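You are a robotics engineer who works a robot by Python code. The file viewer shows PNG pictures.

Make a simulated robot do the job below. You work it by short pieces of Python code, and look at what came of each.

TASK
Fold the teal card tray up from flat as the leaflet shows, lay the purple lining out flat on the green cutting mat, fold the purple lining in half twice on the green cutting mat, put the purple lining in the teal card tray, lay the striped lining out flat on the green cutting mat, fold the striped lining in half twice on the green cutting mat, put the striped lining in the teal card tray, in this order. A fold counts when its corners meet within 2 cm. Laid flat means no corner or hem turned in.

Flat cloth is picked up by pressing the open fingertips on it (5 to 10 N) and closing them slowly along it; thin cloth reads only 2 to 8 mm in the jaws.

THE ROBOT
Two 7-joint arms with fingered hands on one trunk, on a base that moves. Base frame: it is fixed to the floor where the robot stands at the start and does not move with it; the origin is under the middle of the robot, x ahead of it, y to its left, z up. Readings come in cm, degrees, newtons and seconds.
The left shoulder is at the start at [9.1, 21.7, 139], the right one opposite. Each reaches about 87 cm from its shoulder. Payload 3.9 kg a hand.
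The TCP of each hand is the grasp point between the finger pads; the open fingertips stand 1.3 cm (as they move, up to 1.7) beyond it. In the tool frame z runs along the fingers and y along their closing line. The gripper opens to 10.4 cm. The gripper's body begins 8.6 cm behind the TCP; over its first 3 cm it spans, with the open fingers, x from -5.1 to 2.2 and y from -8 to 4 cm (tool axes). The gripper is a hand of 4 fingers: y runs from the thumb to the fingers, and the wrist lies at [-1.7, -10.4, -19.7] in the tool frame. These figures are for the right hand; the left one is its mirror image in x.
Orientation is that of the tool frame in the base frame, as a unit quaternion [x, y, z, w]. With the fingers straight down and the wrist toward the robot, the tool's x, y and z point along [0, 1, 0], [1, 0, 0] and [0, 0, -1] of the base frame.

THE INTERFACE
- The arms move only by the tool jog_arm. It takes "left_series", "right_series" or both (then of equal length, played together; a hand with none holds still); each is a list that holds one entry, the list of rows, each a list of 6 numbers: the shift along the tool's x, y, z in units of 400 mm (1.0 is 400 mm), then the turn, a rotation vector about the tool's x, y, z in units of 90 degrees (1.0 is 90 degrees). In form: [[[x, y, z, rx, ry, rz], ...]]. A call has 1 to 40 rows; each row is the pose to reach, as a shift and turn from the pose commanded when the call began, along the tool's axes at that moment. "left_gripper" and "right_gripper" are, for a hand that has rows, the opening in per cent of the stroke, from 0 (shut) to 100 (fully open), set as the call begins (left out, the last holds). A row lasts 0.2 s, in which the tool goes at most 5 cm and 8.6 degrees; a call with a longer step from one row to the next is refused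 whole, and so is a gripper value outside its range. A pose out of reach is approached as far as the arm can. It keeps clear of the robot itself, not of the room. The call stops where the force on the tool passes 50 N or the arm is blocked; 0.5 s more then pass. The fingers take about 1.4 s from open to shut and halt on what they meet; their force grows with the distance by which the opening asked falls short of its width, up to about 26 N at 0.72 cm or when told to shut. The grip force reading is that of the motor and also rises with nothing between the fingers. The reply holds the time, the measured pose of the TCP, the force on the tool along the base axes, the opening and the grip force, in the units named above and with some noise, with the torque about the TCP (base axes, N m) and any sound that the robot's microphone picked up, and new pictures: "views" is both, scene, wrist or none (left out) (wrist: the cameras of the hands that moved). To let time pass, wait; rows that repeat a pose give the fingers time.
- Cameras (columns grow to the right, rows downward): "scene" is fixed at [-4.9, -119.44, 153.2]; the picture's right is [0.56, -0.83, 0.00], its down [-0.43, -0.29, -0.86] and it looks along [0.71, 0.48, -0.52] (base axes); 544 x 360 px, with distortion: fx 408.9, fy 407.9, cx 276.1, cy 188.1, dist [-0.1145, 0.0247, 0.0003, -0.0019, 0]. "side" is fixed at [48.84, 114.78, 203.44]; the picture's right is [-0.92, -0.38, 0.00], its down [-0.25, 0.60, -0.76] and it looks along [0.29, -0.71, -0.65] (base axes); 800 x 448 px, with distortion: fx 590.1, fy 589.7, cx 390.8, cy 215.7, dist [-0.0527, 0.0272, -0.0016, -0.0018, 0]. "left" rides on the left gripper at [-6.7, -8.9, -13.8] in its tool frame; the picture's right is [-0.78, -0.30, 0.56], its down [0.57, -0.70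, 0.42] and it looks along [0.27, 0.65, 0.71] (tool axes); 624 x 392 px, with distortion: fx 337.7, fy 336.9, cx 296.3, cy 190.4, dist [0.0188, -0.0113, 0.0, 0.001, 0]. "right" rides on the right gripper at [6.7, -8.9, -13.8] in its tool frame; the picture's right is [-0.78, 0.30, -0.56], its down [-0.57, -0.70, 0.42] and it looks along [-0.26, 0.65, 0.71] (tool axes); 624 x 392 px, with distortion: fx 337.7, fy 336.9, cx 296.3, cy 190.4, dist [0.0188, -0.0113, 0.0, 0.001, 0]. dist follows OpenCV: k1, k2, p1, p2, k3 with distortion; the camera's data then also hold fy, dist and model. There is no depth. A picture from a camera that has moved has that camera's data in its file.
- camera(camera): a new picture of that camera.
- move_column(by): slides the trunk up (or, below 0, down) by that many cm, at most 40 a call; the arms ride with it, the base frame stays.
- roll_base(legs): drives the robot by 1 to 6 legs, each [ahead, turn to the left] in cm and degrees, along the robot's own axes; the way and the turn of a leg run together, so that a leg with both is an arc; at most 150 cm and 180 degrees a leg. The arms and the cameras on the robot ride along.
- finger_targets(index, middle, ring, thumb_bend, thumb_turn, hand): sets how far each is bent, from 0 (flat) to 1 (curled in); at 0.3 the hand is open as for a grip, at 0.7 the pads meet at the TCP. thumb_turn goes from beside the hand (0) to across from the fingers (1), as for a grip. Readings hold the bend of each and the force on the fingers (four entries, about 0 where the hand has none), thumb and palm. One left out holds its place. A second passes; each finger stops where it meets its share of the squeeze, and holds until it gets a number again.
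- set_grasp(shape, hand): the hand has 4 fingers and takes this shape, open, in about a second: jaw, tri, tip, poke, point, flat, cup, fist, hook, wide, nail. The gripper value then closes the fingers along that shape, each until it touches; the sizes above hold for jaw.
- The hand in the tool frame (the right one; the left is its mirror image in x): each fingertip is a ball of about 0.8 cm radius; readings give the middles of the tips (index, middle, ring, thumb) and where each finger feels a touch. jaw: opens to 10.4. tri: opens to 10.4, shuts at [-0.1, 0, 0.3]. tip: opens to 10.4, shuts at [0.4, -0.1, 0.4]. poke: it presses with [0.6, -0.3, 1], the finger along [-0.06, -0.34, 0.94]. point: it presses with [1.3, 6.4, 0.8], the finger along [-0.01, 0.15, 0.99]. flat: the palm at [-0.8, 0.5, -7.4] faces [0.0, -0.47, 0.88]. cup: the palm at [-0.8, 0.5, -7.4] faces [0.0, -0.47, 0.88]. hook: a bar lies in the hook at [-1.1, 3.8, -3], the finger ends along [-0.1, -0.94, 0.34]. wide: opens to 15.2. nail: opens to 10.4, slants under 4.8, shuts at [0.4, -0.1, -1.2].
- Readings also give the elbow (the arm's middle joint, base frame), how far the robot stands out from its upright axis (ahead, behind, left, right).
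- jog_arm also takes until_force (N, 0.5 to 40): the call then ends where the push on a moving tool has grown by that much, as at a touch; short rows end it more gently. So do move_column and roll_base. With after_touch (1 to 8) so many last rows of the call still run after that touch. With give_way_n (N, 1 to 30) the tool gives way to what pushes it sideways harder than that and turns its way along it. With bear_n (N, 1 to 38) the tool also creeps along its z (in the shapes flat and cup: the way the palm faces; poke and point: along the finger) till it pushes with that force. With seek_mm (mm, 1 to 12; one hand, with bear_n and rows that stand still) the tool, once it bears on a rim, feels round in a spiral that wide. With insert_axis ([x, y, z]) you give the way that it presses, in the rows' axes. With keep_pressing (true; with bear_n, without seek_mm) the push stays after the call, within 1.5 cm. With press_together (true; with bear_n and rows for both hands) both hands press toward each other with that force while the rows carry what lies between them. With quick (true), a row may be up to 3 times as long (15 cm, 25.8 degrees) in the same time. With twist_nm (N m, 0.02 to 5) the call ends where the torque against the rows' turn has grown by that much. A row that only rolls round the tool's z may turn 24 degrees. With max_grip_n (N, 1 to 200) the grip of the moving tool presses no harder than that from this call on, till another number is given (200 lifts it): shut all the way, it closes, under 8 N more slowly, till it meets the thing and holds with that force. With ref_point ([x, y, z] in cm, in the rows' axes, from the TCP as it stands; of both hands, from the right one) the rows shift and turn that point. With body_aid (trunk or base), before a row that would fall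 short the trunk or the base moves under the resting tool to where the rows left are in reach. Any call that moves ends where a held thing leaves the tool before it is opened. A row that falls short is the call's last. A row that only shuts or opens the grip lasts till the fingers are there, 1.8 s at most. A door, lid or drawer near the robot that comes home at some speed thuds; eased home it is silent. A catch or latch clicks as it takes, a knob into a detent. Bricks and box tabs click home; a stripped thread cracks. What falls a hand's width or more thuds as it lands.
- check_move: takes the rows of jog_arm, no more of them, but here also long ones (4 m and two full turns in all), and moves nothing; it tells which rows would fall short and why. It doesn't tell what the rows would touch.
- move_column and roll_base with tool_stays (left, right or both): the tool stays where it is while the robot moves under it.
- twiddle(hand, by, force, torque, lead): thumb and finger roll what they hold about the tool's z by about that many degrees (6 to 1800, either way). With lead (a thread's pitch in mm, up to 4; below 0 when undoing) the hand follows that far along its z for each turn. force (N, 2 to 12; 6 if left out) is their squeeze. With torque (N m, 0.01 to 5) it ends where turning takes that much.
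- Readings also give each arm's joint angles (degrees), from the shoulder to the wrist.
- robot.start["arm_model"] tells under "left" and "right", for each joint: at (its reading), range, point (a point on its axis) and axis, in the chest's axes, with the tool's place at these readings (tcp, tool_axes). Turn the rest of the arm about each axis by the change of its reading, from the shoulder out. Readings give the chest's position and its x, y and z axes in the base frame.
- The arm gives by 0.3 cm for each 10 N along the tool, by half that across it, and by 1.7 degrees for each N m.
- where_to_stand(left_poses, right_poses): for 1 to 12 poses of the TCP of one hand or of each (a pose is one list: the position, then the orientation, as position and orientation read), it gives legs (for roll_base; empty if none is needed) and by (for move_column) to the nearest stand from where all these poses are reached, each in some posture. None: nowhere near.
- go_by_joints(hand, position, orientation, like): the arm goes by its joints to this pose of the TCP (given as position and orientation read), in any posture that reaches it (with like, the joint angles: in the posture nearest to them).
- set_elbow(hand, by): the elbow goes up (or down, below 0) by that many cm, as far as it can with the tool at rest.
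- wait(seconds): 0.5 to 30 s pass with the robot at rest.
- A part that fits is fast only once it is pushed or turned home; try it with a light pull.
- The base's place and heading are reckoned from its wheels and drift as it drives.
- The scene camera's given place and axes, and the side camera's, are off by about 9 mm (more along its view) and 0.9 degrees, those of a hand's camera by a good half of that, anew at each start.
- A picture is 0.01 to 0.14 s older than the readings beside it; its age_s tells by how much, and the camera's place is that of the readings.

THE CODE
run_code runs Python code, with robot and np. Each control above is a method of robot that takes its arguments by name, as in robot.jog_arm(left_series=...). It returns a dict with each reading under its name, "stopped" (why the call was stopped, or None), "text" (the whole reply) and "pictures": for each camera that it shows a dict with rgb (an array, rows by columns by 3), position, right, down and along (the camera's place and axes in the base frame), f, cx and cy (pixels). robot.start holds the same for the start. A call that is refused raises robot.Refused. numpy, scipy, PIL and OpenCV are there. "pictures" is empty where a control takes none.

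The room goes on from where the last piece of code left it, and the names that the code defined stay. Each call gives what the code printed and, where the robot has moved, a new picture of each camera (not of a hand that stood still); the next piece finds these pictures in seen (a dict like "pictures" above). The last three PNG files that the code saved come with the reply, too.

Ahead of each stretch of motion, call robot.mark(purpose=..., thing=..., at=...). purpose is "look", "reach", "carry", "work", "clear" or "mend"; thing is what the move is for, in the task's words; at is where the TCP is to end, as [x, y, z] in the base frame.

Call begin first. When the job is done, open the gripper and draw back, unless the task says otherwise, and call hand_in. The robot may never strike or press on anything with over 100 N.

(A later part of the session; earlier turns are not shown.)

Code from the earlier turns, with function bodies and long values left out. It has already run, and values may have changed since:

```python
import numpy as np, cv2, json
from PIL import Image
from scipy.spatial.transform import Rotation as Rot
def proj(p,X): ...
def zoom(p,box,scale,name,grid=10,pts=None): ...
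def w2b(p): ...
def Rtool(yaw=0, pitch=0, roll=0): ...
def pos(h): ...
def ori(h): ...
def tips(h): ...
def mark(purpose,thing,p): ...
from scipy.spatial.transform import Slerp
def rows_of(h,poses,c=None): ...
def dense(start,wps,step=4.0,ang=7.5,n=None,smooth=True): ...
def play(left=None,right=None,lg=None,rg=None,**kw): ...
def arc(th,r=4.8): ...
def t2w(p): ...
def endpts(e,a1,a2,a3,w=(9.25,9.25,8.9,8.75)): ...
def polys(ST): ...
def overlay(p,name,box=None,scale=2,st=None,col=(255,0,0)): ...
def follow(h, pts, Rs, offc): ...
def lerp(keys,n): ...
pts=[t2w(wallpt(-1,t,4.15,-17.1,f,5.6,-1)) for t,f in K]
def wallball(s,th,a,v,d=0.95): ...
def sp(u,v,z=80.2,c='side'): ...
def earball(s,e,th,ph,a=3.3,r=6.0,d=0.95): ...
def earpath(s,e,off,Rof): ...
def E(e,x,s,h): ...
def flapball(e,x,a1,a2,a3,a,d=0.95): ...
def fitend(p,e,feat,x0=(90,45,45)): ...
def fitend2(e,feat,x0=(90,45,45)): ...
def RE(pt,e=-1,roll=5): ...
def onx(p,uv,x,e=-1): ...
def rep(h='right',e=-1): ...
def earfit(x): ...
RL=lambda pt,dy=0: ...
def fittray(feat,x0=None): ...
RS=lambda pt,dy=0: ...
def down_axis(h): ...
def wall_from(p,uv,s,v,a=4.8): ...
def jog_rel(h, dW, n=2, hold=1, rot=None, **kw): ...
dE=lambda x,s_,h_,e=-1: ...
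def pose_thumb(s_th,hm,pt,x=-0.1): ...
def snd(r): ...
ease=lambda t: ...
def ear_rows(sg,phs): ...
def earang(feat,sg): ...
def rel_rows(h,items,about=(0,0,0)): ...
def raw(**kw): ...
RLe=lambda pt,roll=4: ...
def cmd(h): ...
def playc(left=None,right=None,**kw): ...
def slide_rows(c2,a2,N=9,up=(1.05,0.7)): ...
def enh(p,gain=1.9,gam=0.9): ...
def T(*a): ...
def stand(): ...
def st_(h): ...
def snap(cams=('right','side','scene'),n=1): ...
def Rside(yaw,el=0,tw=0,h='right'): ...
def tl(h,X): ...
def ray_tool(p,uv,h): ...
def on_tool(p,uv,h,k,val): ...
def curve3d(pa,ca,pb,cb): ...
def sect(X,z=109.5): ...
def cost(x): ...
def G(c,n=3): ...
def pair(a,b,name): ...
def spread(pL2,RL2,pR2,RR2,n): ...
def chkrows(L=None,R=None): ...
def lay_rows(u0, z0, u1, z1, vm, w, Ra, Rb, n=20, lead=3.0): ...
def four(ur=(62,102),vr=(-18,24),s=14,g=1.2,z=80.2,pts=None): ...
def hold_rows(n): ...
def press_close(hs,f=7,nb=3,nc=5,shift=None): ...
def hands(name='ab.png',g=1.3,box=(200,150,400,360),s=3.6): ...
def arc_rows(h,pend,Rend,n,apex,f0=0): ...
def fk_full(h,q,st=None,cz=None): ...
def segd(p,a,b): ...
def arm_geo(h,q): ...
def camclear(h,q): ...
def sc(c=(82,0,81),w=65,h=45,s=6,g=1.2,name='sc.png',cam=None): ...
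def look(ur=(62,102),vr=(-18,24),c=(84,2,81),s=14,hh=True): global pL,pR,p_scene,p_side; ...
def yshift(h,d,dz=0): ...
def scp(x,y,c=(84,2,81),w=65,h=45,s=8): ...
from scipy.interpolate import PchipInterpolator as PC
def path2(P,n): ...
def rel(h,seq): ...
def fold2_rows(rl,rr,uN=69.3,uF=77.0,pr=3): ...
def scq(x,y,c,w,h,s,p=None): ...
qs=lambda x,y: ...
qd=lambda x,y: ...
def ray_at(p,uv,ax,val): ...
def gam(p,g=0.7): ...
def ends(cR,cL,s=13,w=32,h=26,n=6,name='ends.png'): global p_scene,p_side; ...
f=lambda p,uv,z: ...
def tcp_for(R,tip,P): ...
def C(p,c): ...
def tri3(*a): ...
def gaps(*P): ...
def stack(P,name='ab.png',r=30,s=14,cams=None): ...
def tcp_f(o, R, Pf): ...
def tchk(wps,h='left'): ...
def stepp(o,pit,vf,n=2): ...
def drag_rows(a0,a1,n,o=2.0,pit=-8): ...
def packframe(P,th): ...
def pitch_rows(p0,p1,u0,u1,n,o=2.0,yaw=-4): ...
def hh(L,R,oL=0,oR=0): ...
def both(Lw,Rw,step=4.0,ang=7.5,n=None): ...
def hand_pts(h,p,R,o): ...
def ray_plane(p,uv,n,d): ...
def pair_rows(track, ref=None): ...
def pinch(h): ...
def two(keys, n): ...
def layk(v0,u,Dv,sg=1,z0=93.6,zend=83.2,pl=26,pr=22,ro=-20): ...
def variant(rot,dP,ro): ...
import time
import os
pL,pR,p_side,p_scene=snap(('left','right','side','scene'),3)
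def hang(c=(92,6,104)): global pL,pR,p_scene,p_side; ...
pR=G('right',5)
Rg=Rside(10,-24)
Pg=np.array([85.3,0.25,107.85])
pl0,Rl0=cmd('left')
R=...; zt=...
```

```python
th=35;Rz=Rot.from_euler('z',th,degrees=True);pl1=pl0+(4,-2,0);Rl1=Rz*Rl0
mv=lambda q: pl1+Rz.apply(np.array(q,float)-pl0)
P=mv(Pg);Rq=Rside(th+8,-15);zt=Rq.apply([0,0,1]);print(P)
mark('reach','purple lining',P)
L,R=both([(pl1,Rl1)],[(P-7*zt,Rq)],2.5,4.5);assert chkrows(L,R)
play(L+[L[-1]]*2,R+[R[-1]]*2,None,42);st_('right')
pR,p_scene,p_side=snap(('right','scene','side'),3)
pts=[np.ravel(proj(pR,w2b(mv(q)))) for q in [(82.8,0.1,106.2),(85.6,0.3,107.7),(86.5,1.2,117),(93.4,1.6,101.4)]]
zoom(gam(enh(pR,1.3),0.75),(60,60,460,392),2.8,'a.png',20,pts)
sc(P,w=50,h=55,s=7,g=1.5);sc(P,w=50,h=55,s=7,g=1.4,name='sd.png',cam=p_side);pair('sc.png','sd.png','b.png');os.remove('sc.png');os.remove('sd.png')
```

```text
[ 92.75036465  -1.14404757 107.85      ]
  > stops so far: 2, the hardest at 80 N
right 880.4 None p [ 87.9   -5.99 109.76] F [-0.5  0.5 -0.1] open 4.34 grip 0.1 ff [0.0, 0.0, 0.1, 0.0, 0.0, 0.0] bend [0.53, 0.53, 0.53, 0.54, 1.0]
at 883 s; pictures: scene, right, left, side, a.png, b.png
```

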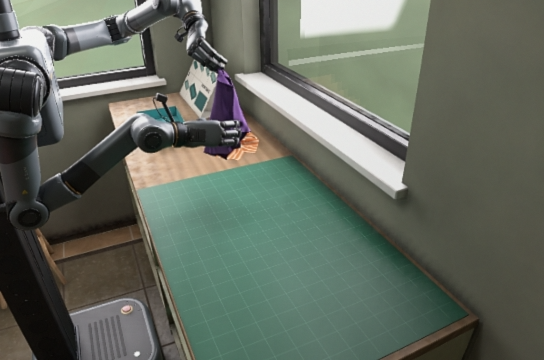

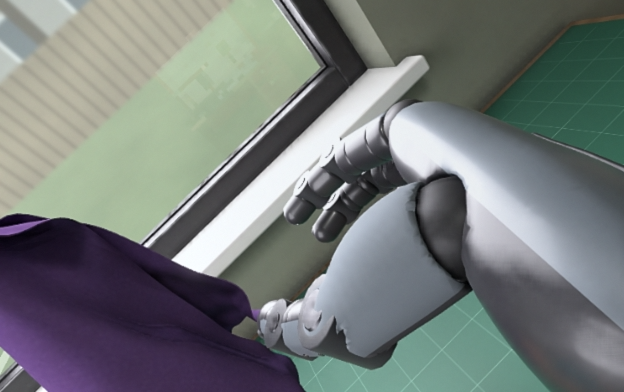

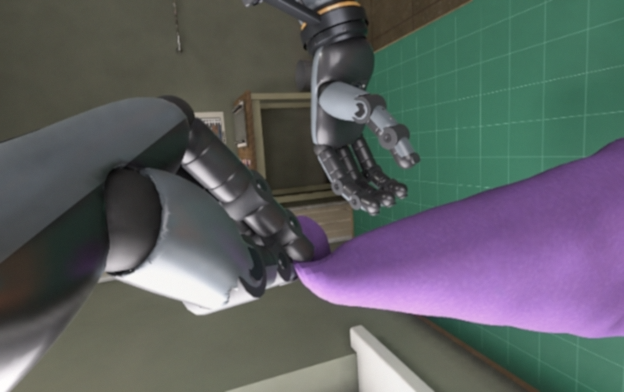

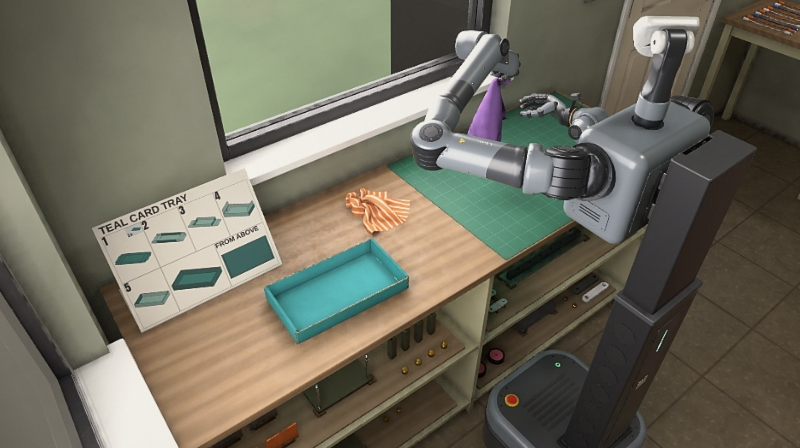

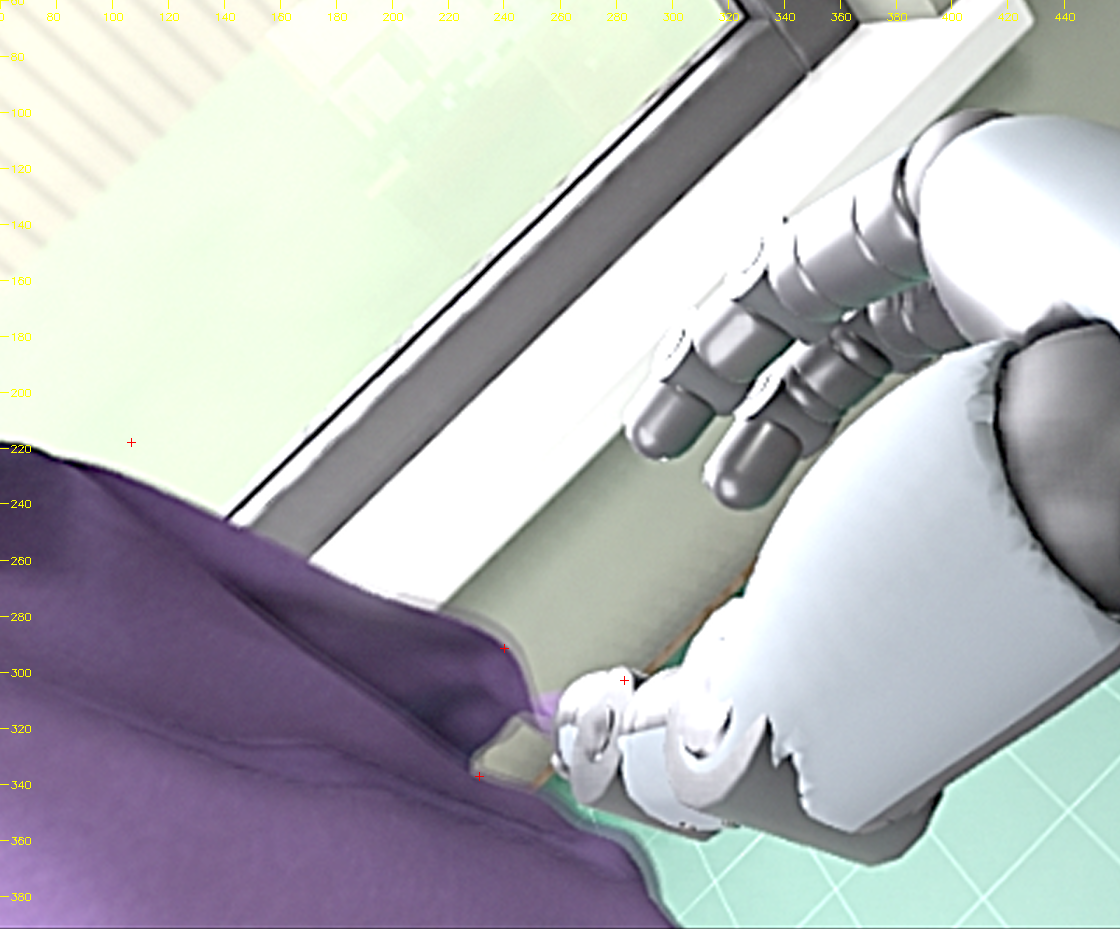

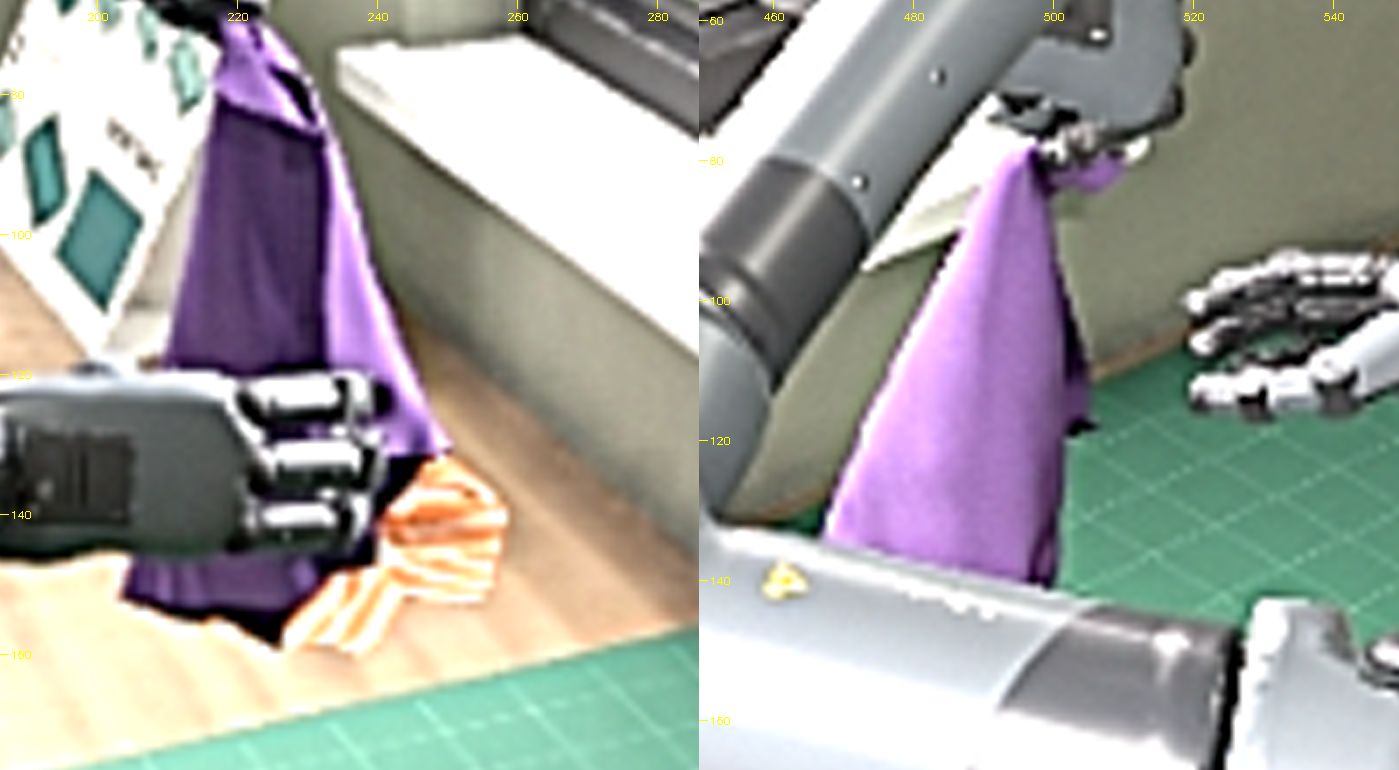

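```python
time.sleep(2)
pR,p_scene,p_side=snap(('right','scene','side'),3)
zoom(gam(enh(pR,1.3),0.75),(60,190,340,392),4,'a.png',20)
sc(P,w=35,h=45,s=9,g=1.5);sc(P,w=35,h=45,s=9,g=1.4,name='sd.png',cam=p_side);pair('sc.png','sd.png','b.png');os.remove('sc.png');os.remove('sd.png')
```

```text
at 883 s; pictures: a.png, b.png
```

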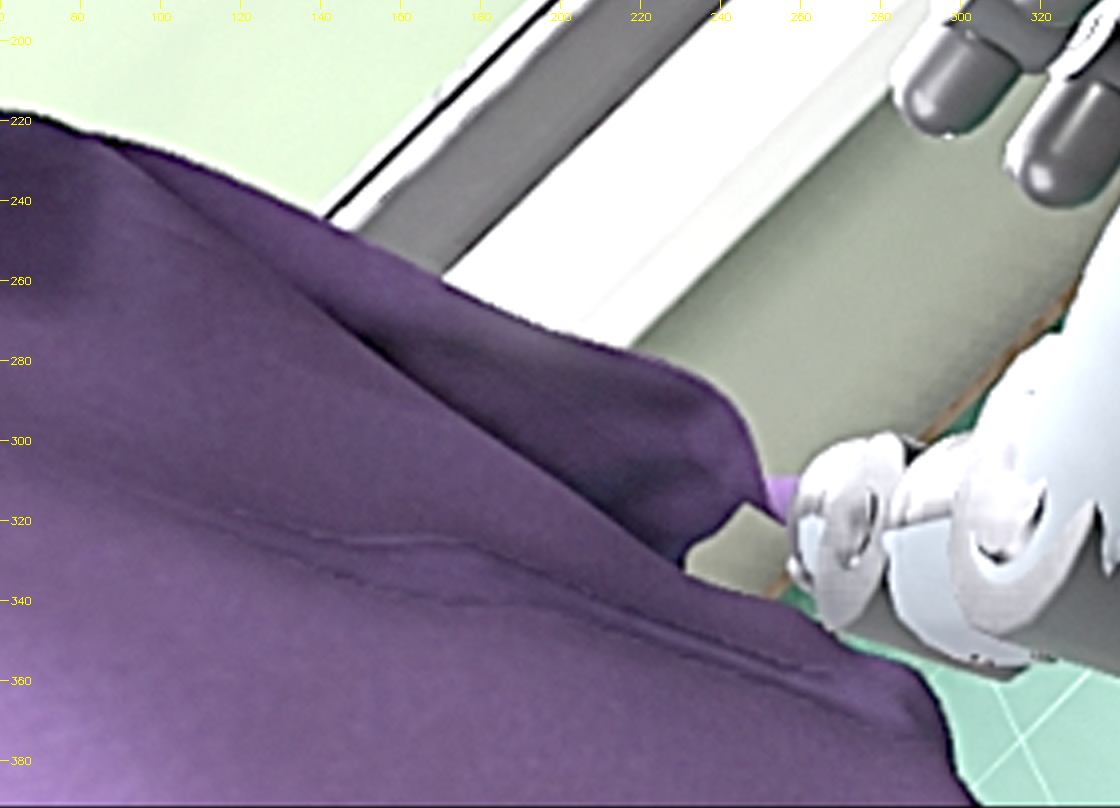

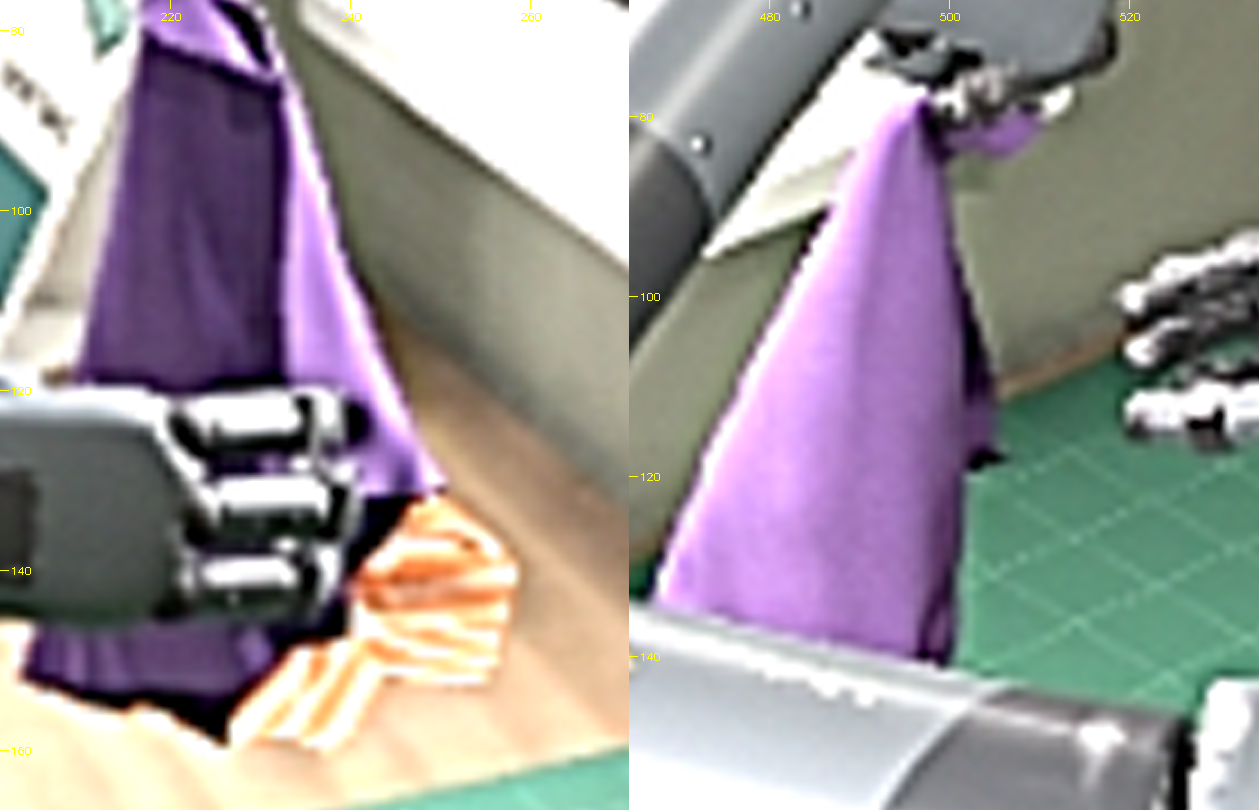

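```python
print('tip',T((pR,(260,320)),(p_side,(506,118))))
print('crease',T((pR,(251,310)),(p_side,(504.5,115))))
print('bulge',T((pR,(240,289)),(p_side,(505,111))),T((pR,(240,289)),(p_side,(505,111)),(p_scene,(232.5,120))))
for uv,uv2,uv3 in [((195,272),(503,103),(232,112)),((150,248),(500.5,96),(232.5,103)),((100,226),(499,88),(233,93))]:
    print('hem',T((pR,uv),(p_side,uv2)),T((pR,uv),(p_scene,uv3)))
print('lowhem',T((pR,(231,331)),(p_scene,(241,132))),T((pR,(231,331)),(p_side,(502,119))))
print('roll',[ray_at(p_scene,(251,131),2,z).tolist() for z in (103,101.4,100)])
print('pred',mv((82.8,0.1,106.2)),mv((93.4,1.6,101.4)))
print(np.round(tips('right'),1))
```

```text
tip (array([ 89.9,  -1.3, 107.1]), array([[ 0.7,  1. ],
       [-0.1, -0.2]]))
crease (array([ 90.6,  -1.2, 107.7]), array([[-0.5, -0.7],
       [ 0. ,  0.2]]))
bulge (array([ 91. ,  -1.7, 108.9]), array([[ 0.6,  1. ],
       [-0. , -0.2]])) (array([ 91.3,  -1.7, 108.8]), array([[ 2.3, -1.3],
       [-0.5, -0.3],
       [-0.6,  0. ]]))
hem (array([ 91.5,  -0.8, 111.8]), array([[-0.4, -0.6],
       [ 0. ,  0.1]])) (array([ 91.9,  -0.6, 111.1]), array([[ 5.1,  2.8],
       [ 0.2, -1.2]]))
hem (array([ 92.2,  -0. , 114.3]), array([[ 0.8,  1.6],
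       [ 0. , -0.3]])) (array([ 9.240e+01, -1.000e-01,  1.138e+02]), array([[ 8.7,  3.6],
       [-0. , -1.8]]))
hem (array([ 92.6,   0.7, 117. ]), array([[ 0.3,  0.6],
       [ 0. , -0.1]])) (array([ 92.9,   0.6, 116.5]), array([[10.1,  3.3],
       [-0.3, -1.8]]))
lowhem (array([ 95.9,   2.9, 103. ]), array([[ 6.9,  4.9],
       [ 0.8, -2.1]])) (array([ 90.1,   0.4, 107.5]), array([[ 3.2,  4.6],
       [-0.3, -1. ]]))
roll [[98.1, 0.9, 103.0], [99.5, 4.3, 101.4], [100.7, 7.3, 100.0]]
pred [ 90.788521    -2.70086147 106.2       ] [ 98.61116802   4.60777682 101.4       ]
[[ 90.3  -7.7 110.5]
 [ 89.9  -8.1 108.6]
 [ 89.4  -8.7 106.6]
 [ 86.   -3.6 109.7]]
at 883 s; pictures: none, as the robot has not moved
```

```python
P=np.array([92.8,-0.35,108.4]);Rq=Rside(40,-15);zt=Rq.apply([0,0,1])
mark('reach','purple lining',P)
R=dense(cmd('right'),[(P-3.5*zt,Rq),(P,Rq)],1.6,5);assert chkrows(None,R)
play(None,R,None,34);st_('right')
pR,p_scene,p_side=snap(('right','scene','side'),3)
zoom(gam(enh(pR,1.3),0.75),(100,150,400,392),3.6,'a.png',20)
sc(P,w=35,h=45,s=9,g=1.5);sc(P,w=35,h=45,s=9,g=1.4,name='sd.png',cam=p_side);pair('sc.png','sd.png','b.png');os.remove('sc.png');os.remove('sd.png')
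```

```text
> stops so far: 2, the hardest at 80 N
right 884.1 None p [ 92.77  -0.13 108.31] F [ 0.4 -1.1  0.2] open 3.69 grip 0.1 ff [0.1, 0.0, 0.1, 0.0, 0.0, 0.0] bend [0.57, 0.57, 0.56, 0.55, 1.0]
at 886 s; pictures: scene, right, side, a.png, b.png
```

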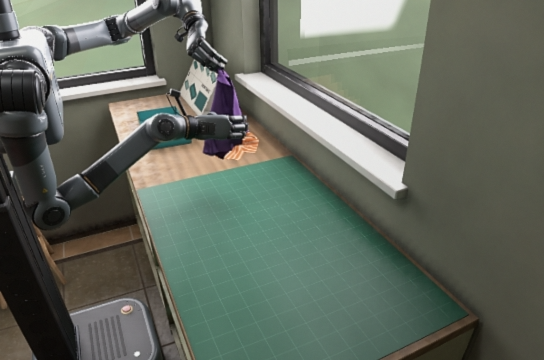

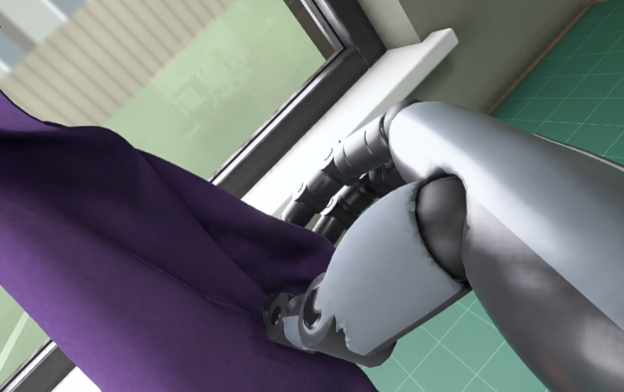

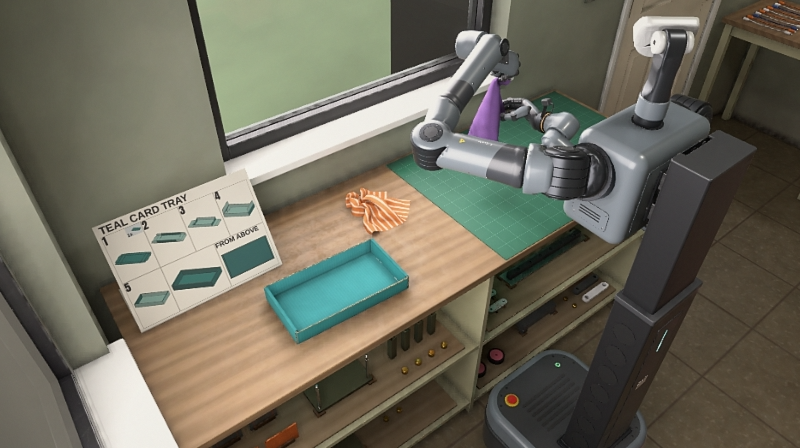

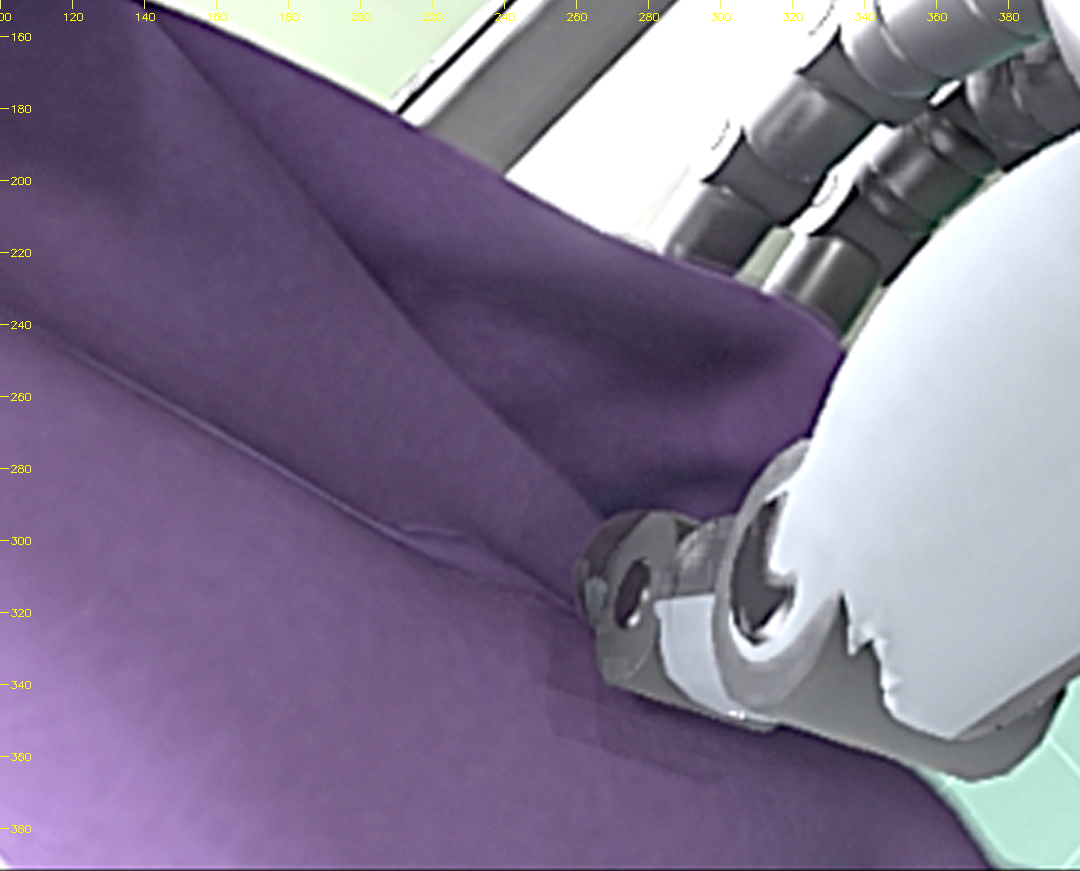

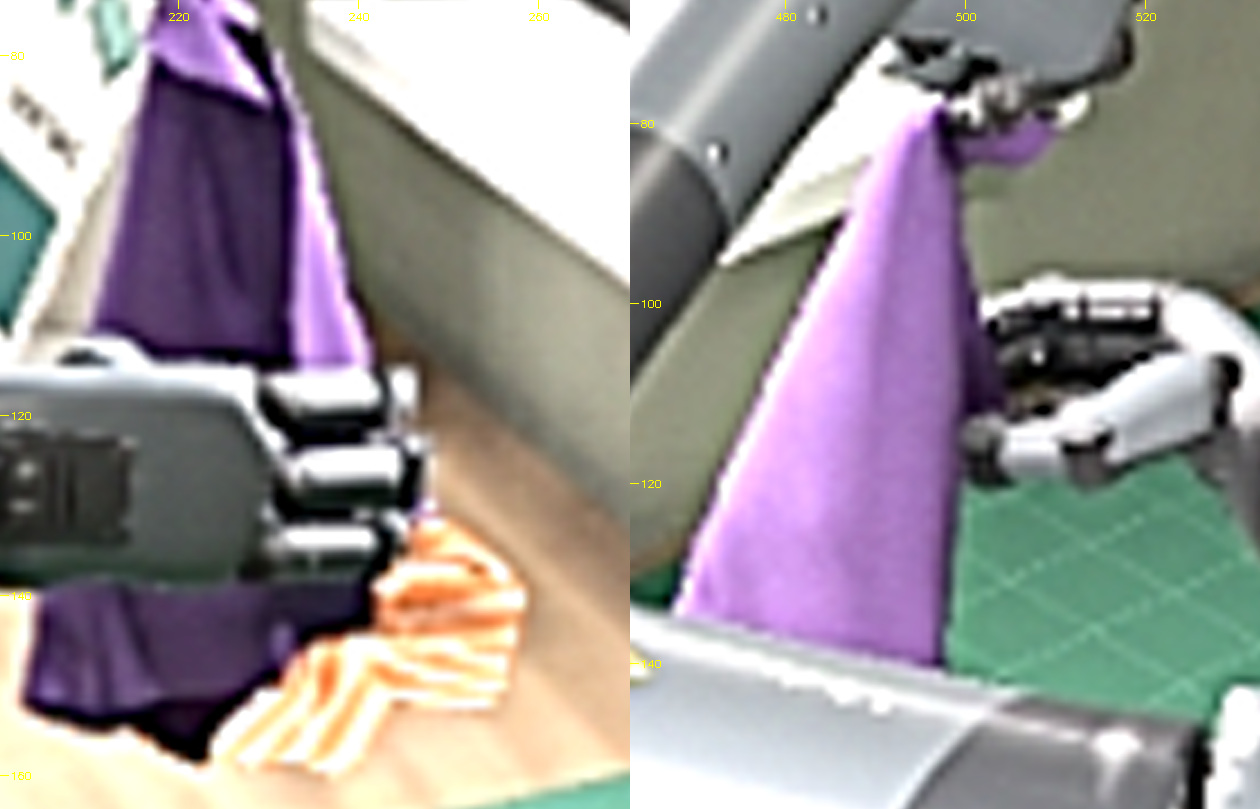

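```python
p0,R0=pos('right'),ori('right')
for uv,uv2 in [((315,232),(504.5,109)),((285,221),(503,106)),((333,245),(504.7,111))]:
    q,e=T((pR,uv),(p_side,uv2));print(q,e.tolist(),np.round(R0.inv().apply(q-p0),1))
print([np.round(np.ravel(proj(p_side,w2b(t))),1) for t in tips('right')])
```

```text
[ 91.1  -1.4 109.7] [[1.3, 1.7], [-0.1, -0.3]] [ 0.8 -0.1 -2.4]
[ 91.4  -0.8 111. ] [[2.3, 3.7], [-0.0, -0.6]] [ 2.2 -0.4 -2.1]
[ 91.   -1.6 108.8] [[-1.2, -1.3], [0.1, 0.3]] [-0.1 -0.  -2.3]
[array([496.2, 105.4]), array([497. , 110.9]), array([498.9, 116.5]), array([495.4, 116.1])]
at 886 s; pictures: none, as the robot has not moved
```

```python
raw(right_series=hold_rows(3),right_gripper=0.);st_('right')
RL1,RR1=Rtool(-28,15,8),Rtool(24,15,-8)
L,R=spread((93,11,111),RL1,(93,-5,111),RR1,20)
print(chkrows(L,R),hh(L,R))
```

```text
> stops so far: 2, the hardest at 80 N
right 887.5 None p [ 92.8   -0.16 108.37] F [-0.   0.4 -0.2] open 0.08 grip 0.1 ff [0.0, 0.0, 0.0, 0.2, 0.0, 0.0] bend [0.7, 0.71, 0.72, 0.68, 1.0]
True [(6.7, 3, 38), (6.8, 3, 38), (6.9, 3, 38), (7.1, 3, 38), (7.3, 3, 38), (7.6, 3, 38), (7.9, 3, 38), (8.2, 3, 38), (8.6, 5, 38), (8.9, 6, 38), (9.3, 6, 38), (9.6, 7, 38), (9.9, 7, 38), (10.3, 7, 38), (9.8, 38, 38), (8.7, 38, 38), (7.7, 38, 38), (6.7, 38, 38), (5.8, 38, 38), (5.1, 38, 38)]
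at 888 s; pictures: scene, right, side
```

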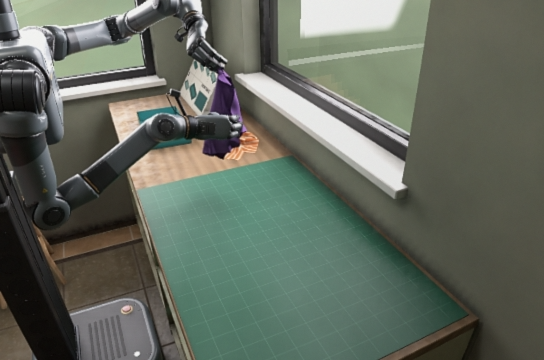

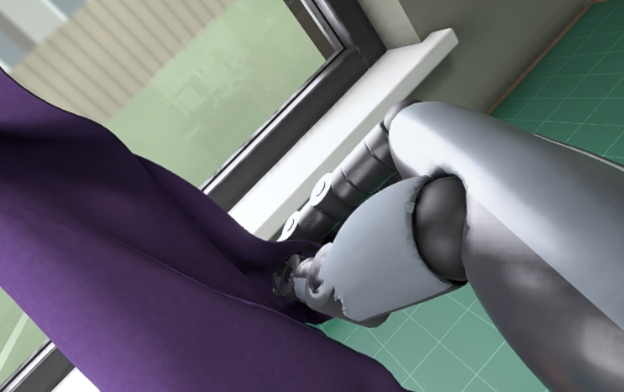

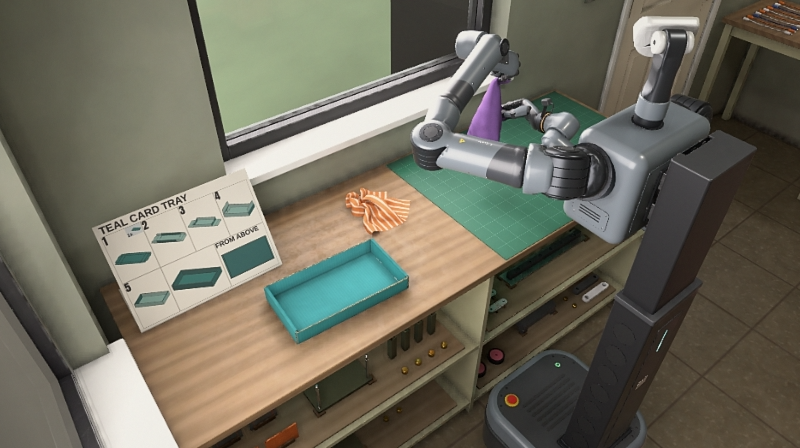

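```python
mark('work','purple lining',(93,-5,111))
L=[cmd('left')]+L;R=[cmd('right')]+R
play(L,R,0,0);st_('left');st_('right')
hang((93,3,100))
```

```text
> stops so far: 2, the hardest at 80 N
left 893.4 None p [ 92.95  10.76 111.1 ] F [ 0.4 -6.3  1.3] open 0.0 grip 25.8 ff [0.0, 0.1, 0.0, 0.1, 0.1, 0.2] bend [0.71, 0.71, 0.72, 0.7, 1.0]
right 893.4 None p [ 92.99  -4.91 111.13] F [ 0.3  6.  -0.8] open 0.0 grip 26.2 ff [0.0, 0.0, 0.1, 0.0, 0.0, 0.1] bend [0.7, 0.7, 0.72, 0.72, 1.0]
at 900 s; pictures: scene, right, left, side, sd.png, a.png, lr.png
```

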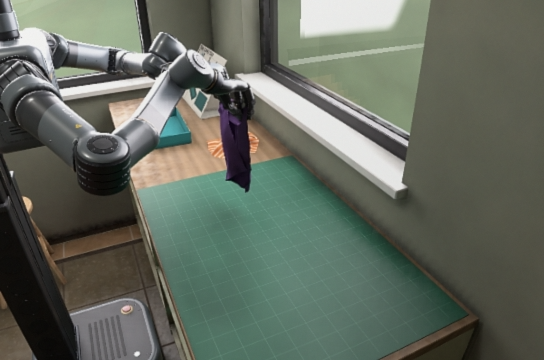

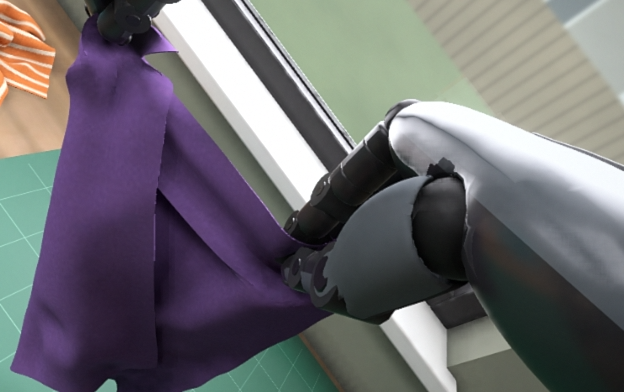

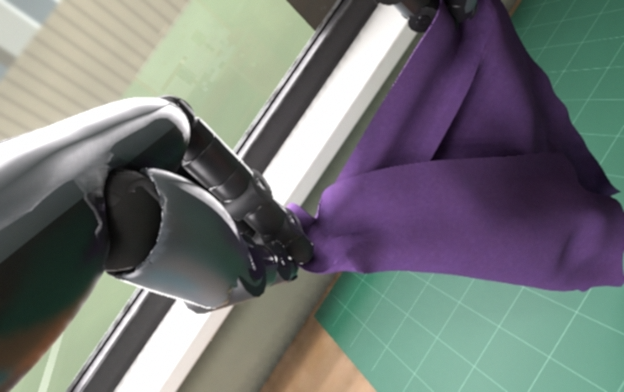

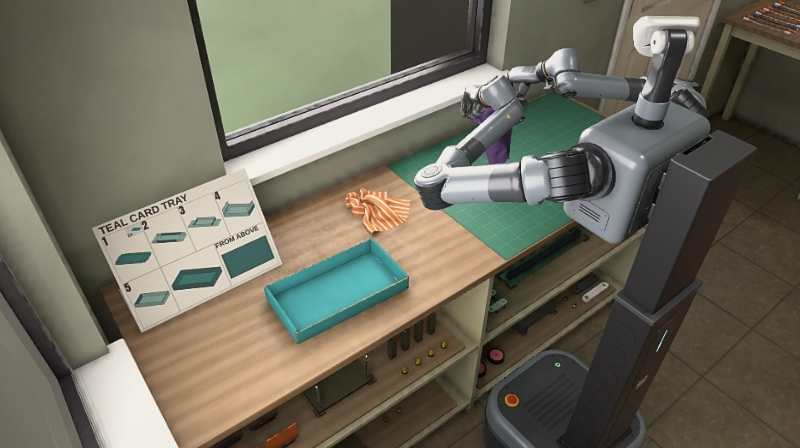

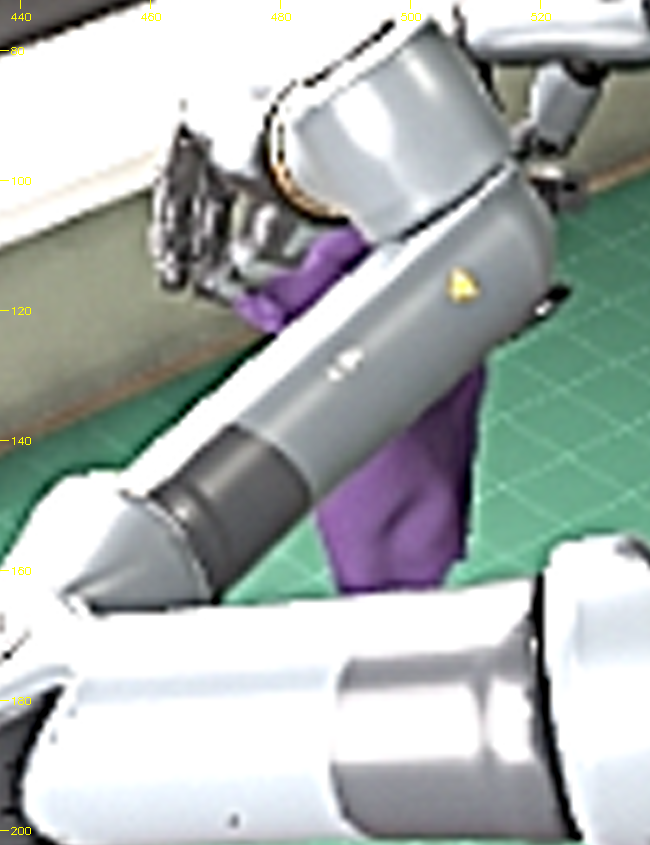

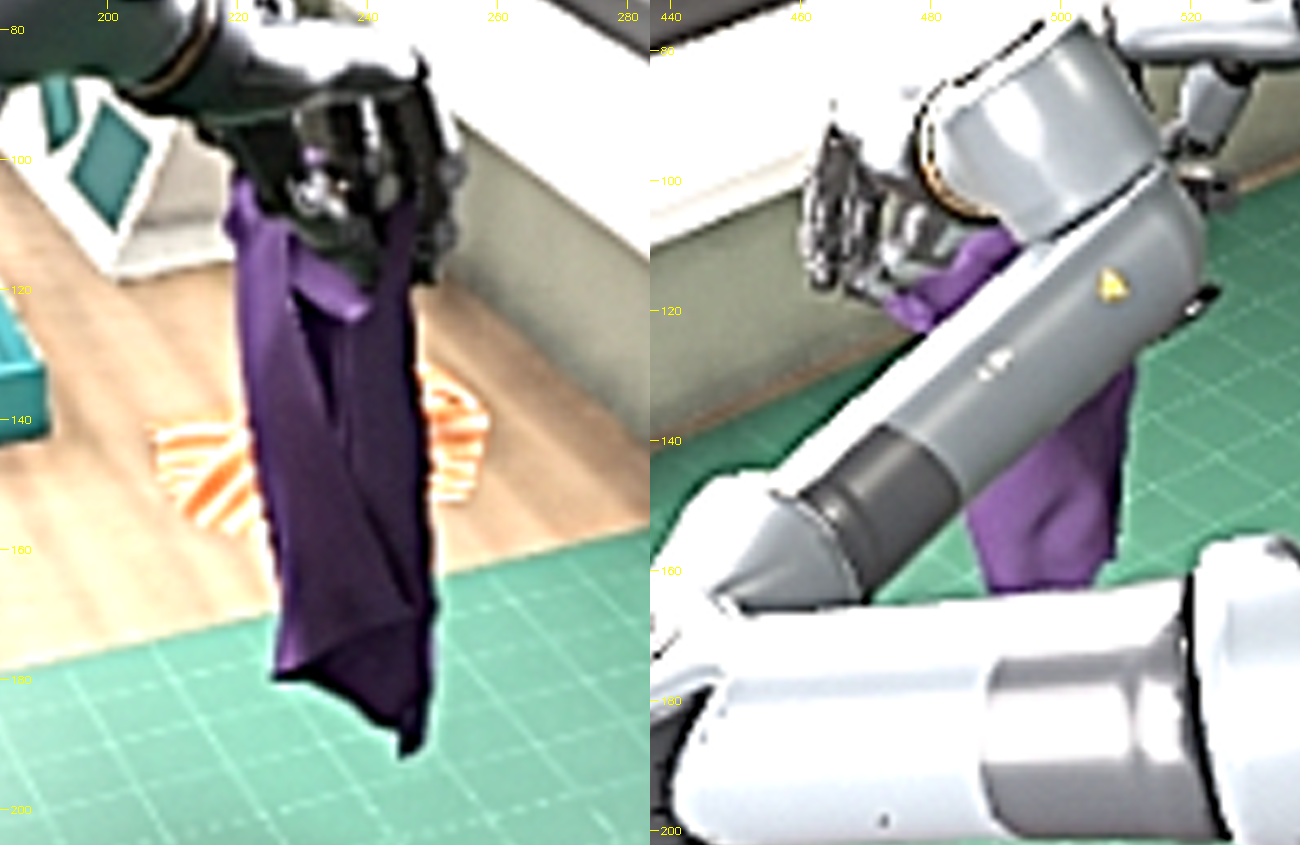

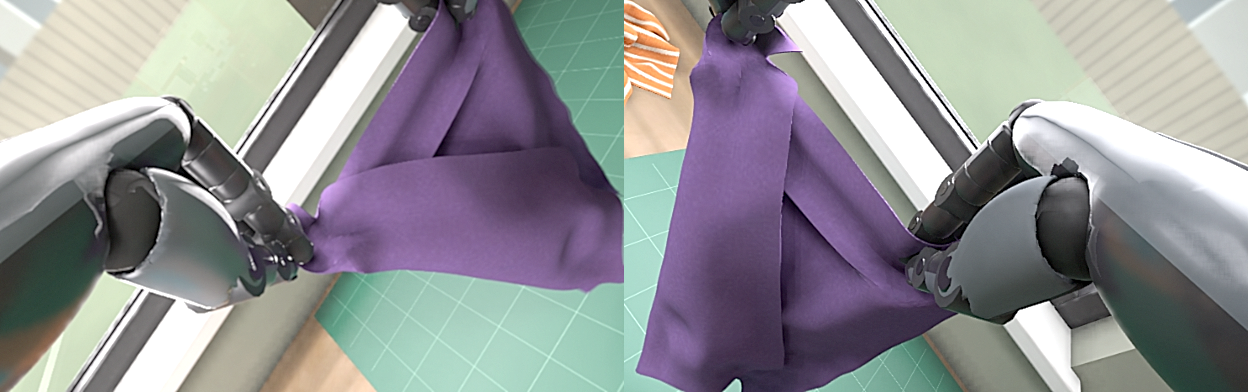

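```python
pL,pR=snap(('left','right'),5)
zoom(gam(enh(pR,1.5),0.7),(40,0,260,160),5,'a.png',20)
zoom(gam(enh(pL,1.5),0.7),(240,130,460,300),5,'b.png',20)
for nm,a,b in [('Atip',(290,205),(178,50)),('D',(567,154),(157,368)),('cross',(436,159),(158,188)),('H2top',(322,195),(142,58)),('H1cross',(343,177),(172,92))]:
    print(nm,T((pL,a),(pR,b)))
print(np.round(tips('left'),1))
```

```text
Atip (array([ 95.4,   8.6, 111.2]), array([[-0.6, -0.3],
       [-0.5,  0.4]]))
D (array([92.8, -6.4, 95.1]), array([[-0.1, -0. ],
       [-0. ,  0. ]]))
cross (array([ 91.1,   2.4, 107.9]), array([[-1. , -0.4],
       [-0.9,  0.6]]))
H2top (array([ 91.7,   7.4, 111.8]), array([[ 3.7,  2. ],
       [ 3.3, -2.7]]))
H1cross (array([ 92.8,   5.9, 111. ]), array([[-0.8, -0.4],
       [-0.7,  0.5]]))
[[ 92.9  10.1 110.7]
 [ 93.6  11.7 110.9]
 [ 94.3  13.3 111.5]
 [ 93.   11.3 111. ]]
at 903 s; pictures: a.png, b.png
```

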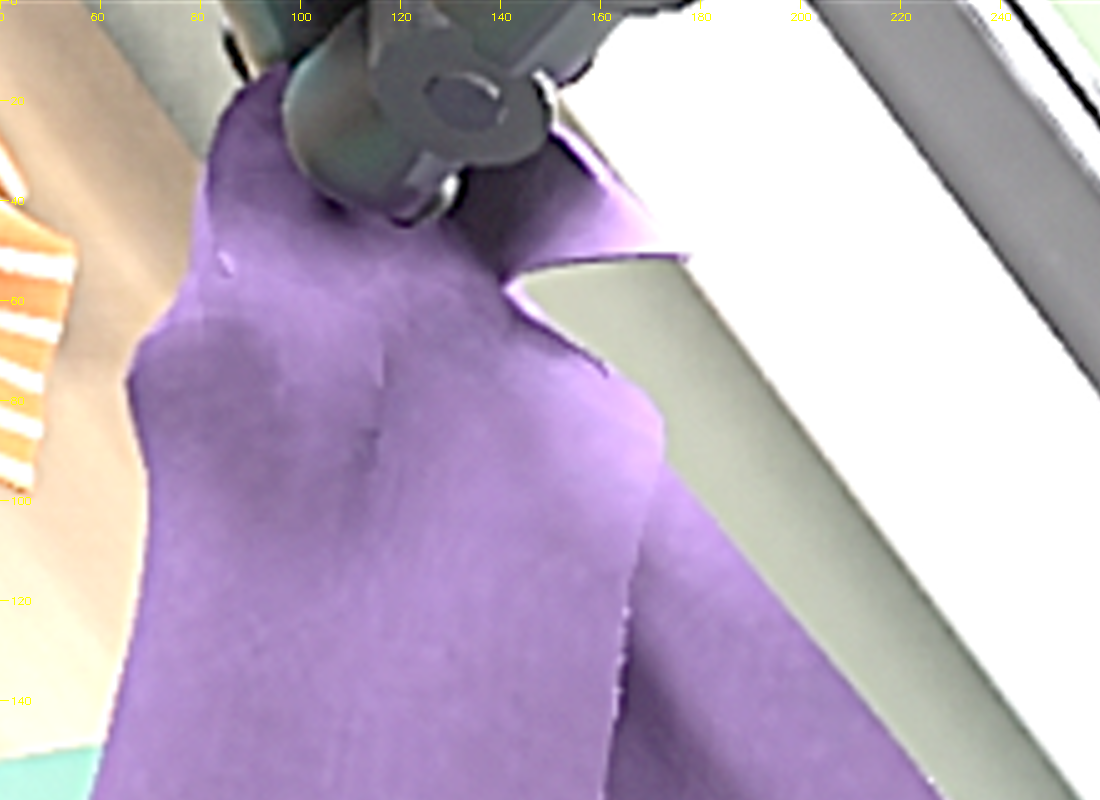

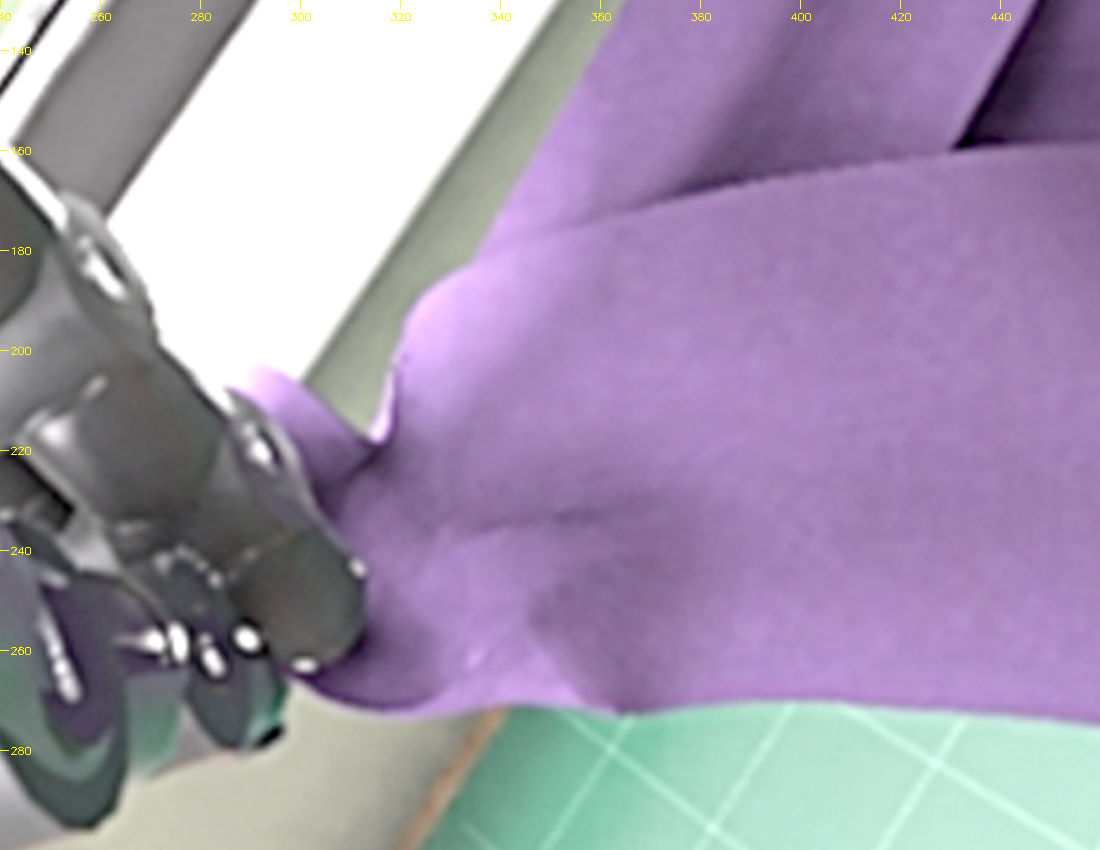

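```python
print('C',T((pL,(618,192)),(p_scene,(246.5,191.5))), 'roll',T((pR,(11,368)),(p_scene,(226,180))))
def lay2(keys,n):
    # keys: (middle, vector right->left TCP, Rleft, Rright)
    (a,Ra),(b,Rb)=cmd('left'),cmd('right')
    M=np.array([(a+b)/2]+[k[0] for k in keys],float);D=np.array([a-b]+[k[1] for k in keys],float)
    RL=Rot.concatenate([Ra]+[k[2] for k in keys]);RR=Rot.concatenate([Rb]+[k[3] for k in keys])
    dang=np.maximum(np.degrees((RL[:-1].inv()*RL[1:]).magnitude()),np.degrees((RR[:-1].inv()*RR[1:]).magnitude()))
    s=np.r_[0,np.cumsum(np.maximum(np.maximum(np.linalg.norm(np.diff(M,axis=0),axis=1),dang/2.6),0.3))];ln=np.linalg.norm(D,axis=1)
    fM=PC(s,M);sl,sr=Slerp(s,RL),Slerp(s,RR);L=[];R=[]
    for k in range(1,n+1):
        t=min(s[-1],s[-1]*(0.4*ease(k/n)+0.6*k/n));m=fM(t)
        d=np.array([np.interp(t,s,D[:,j]) for j in range(3)]);d*=np.interp(t,s,ln)/np.linalg.norm(d)
        L.append((m+d/2,sl(t)));R.append((m-d/2,sr(t)))
    return L,R
def dv(l,a): return l*np.array([np.cos(np.radians(a)),np.sin(np.radians(a)),0])
D1=dv(15.4,55)
K=[((97.5,-6.5,107.5),D1,Rtool(-63,15,8),Rtool(-11,15,-8)),((80.5,5.2,83.4),D1,Rtool(-63,28,5),Rtool(-12,31,0)),((78,7,82.8),D1,Rtool(-63,30,5),Rtool(-12,32,0))]
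L,R=lay2(K,26);print(chkrows(L,R),min(hh(L,R)),np.round(L[-1][0],1),np.round(R[-1][0],1))
```

```text
C (array([92.1, -7.9, 87.6]), array([[-3.5, -1.4],
       [-0.7,  0.4]])) roll (array([88.5, -0.1, 88.6]), array([[ 2.7, -1.5],
       [-0.5,  0.2]]))
True (4.5, 38, 38) [82.4 13.3 82.8] [73.6  0.7 82.8]
at 903 s; pictures: scene, side
```

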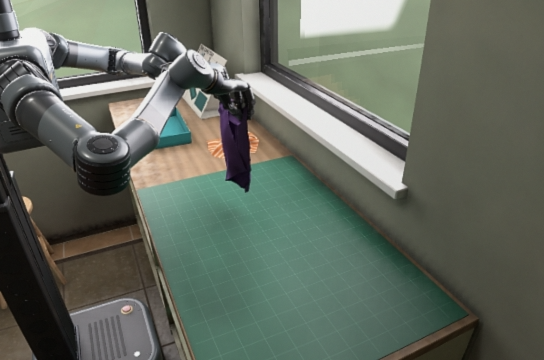

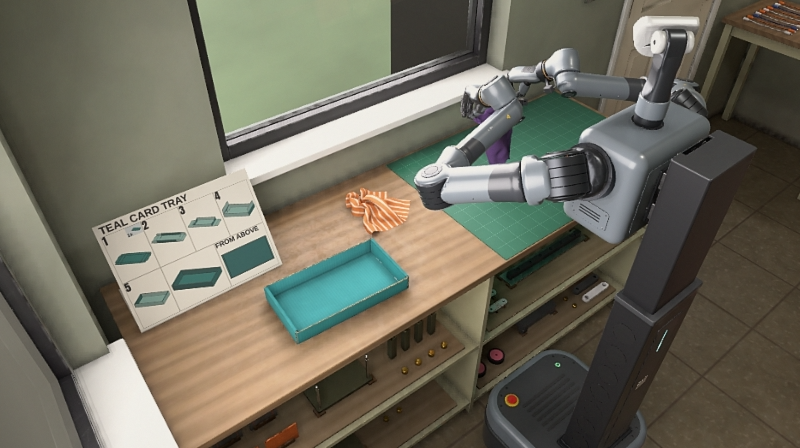

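```python
mark('mend','purple lining',(73.6,0.7,82.8))
play(L,R);st_('left');st_('right')
look(ur=(64,104),vr=(-20,22),c=(85,0,81),s=13)
Image.fromarray(np.hstack([gam(enh(pL,1.2),.8)['rgb'],gam(enh(pR,1.2),.8)['rgb']])).save('lr.png')
```

```text
> stops so far: 2, the hardest at 80 N
left 908.3 None p [82.14 13.55 83.04] F [-0.6 -2.7 -0.1] open 0.0 grip 26.1 ff [0.0, 0.0, 0.0, 0.0, 0.1, 0.0] bend [0.71, 0.71, 0.72, 0.7, 1.0]
right 908.3 None p [73.37  0.56 82.93] F [2.1 0.5 0. ] open 0.0 grip 25.9 ff [0.1, 0.0, 0.1, 0.0, 0.0, 0.0] bend [0.69, 0.7, 0.72, 0.72, 1.0]
at 915 s; pictures: scene, right, left, side, four.png, sc.png, lr.png
```

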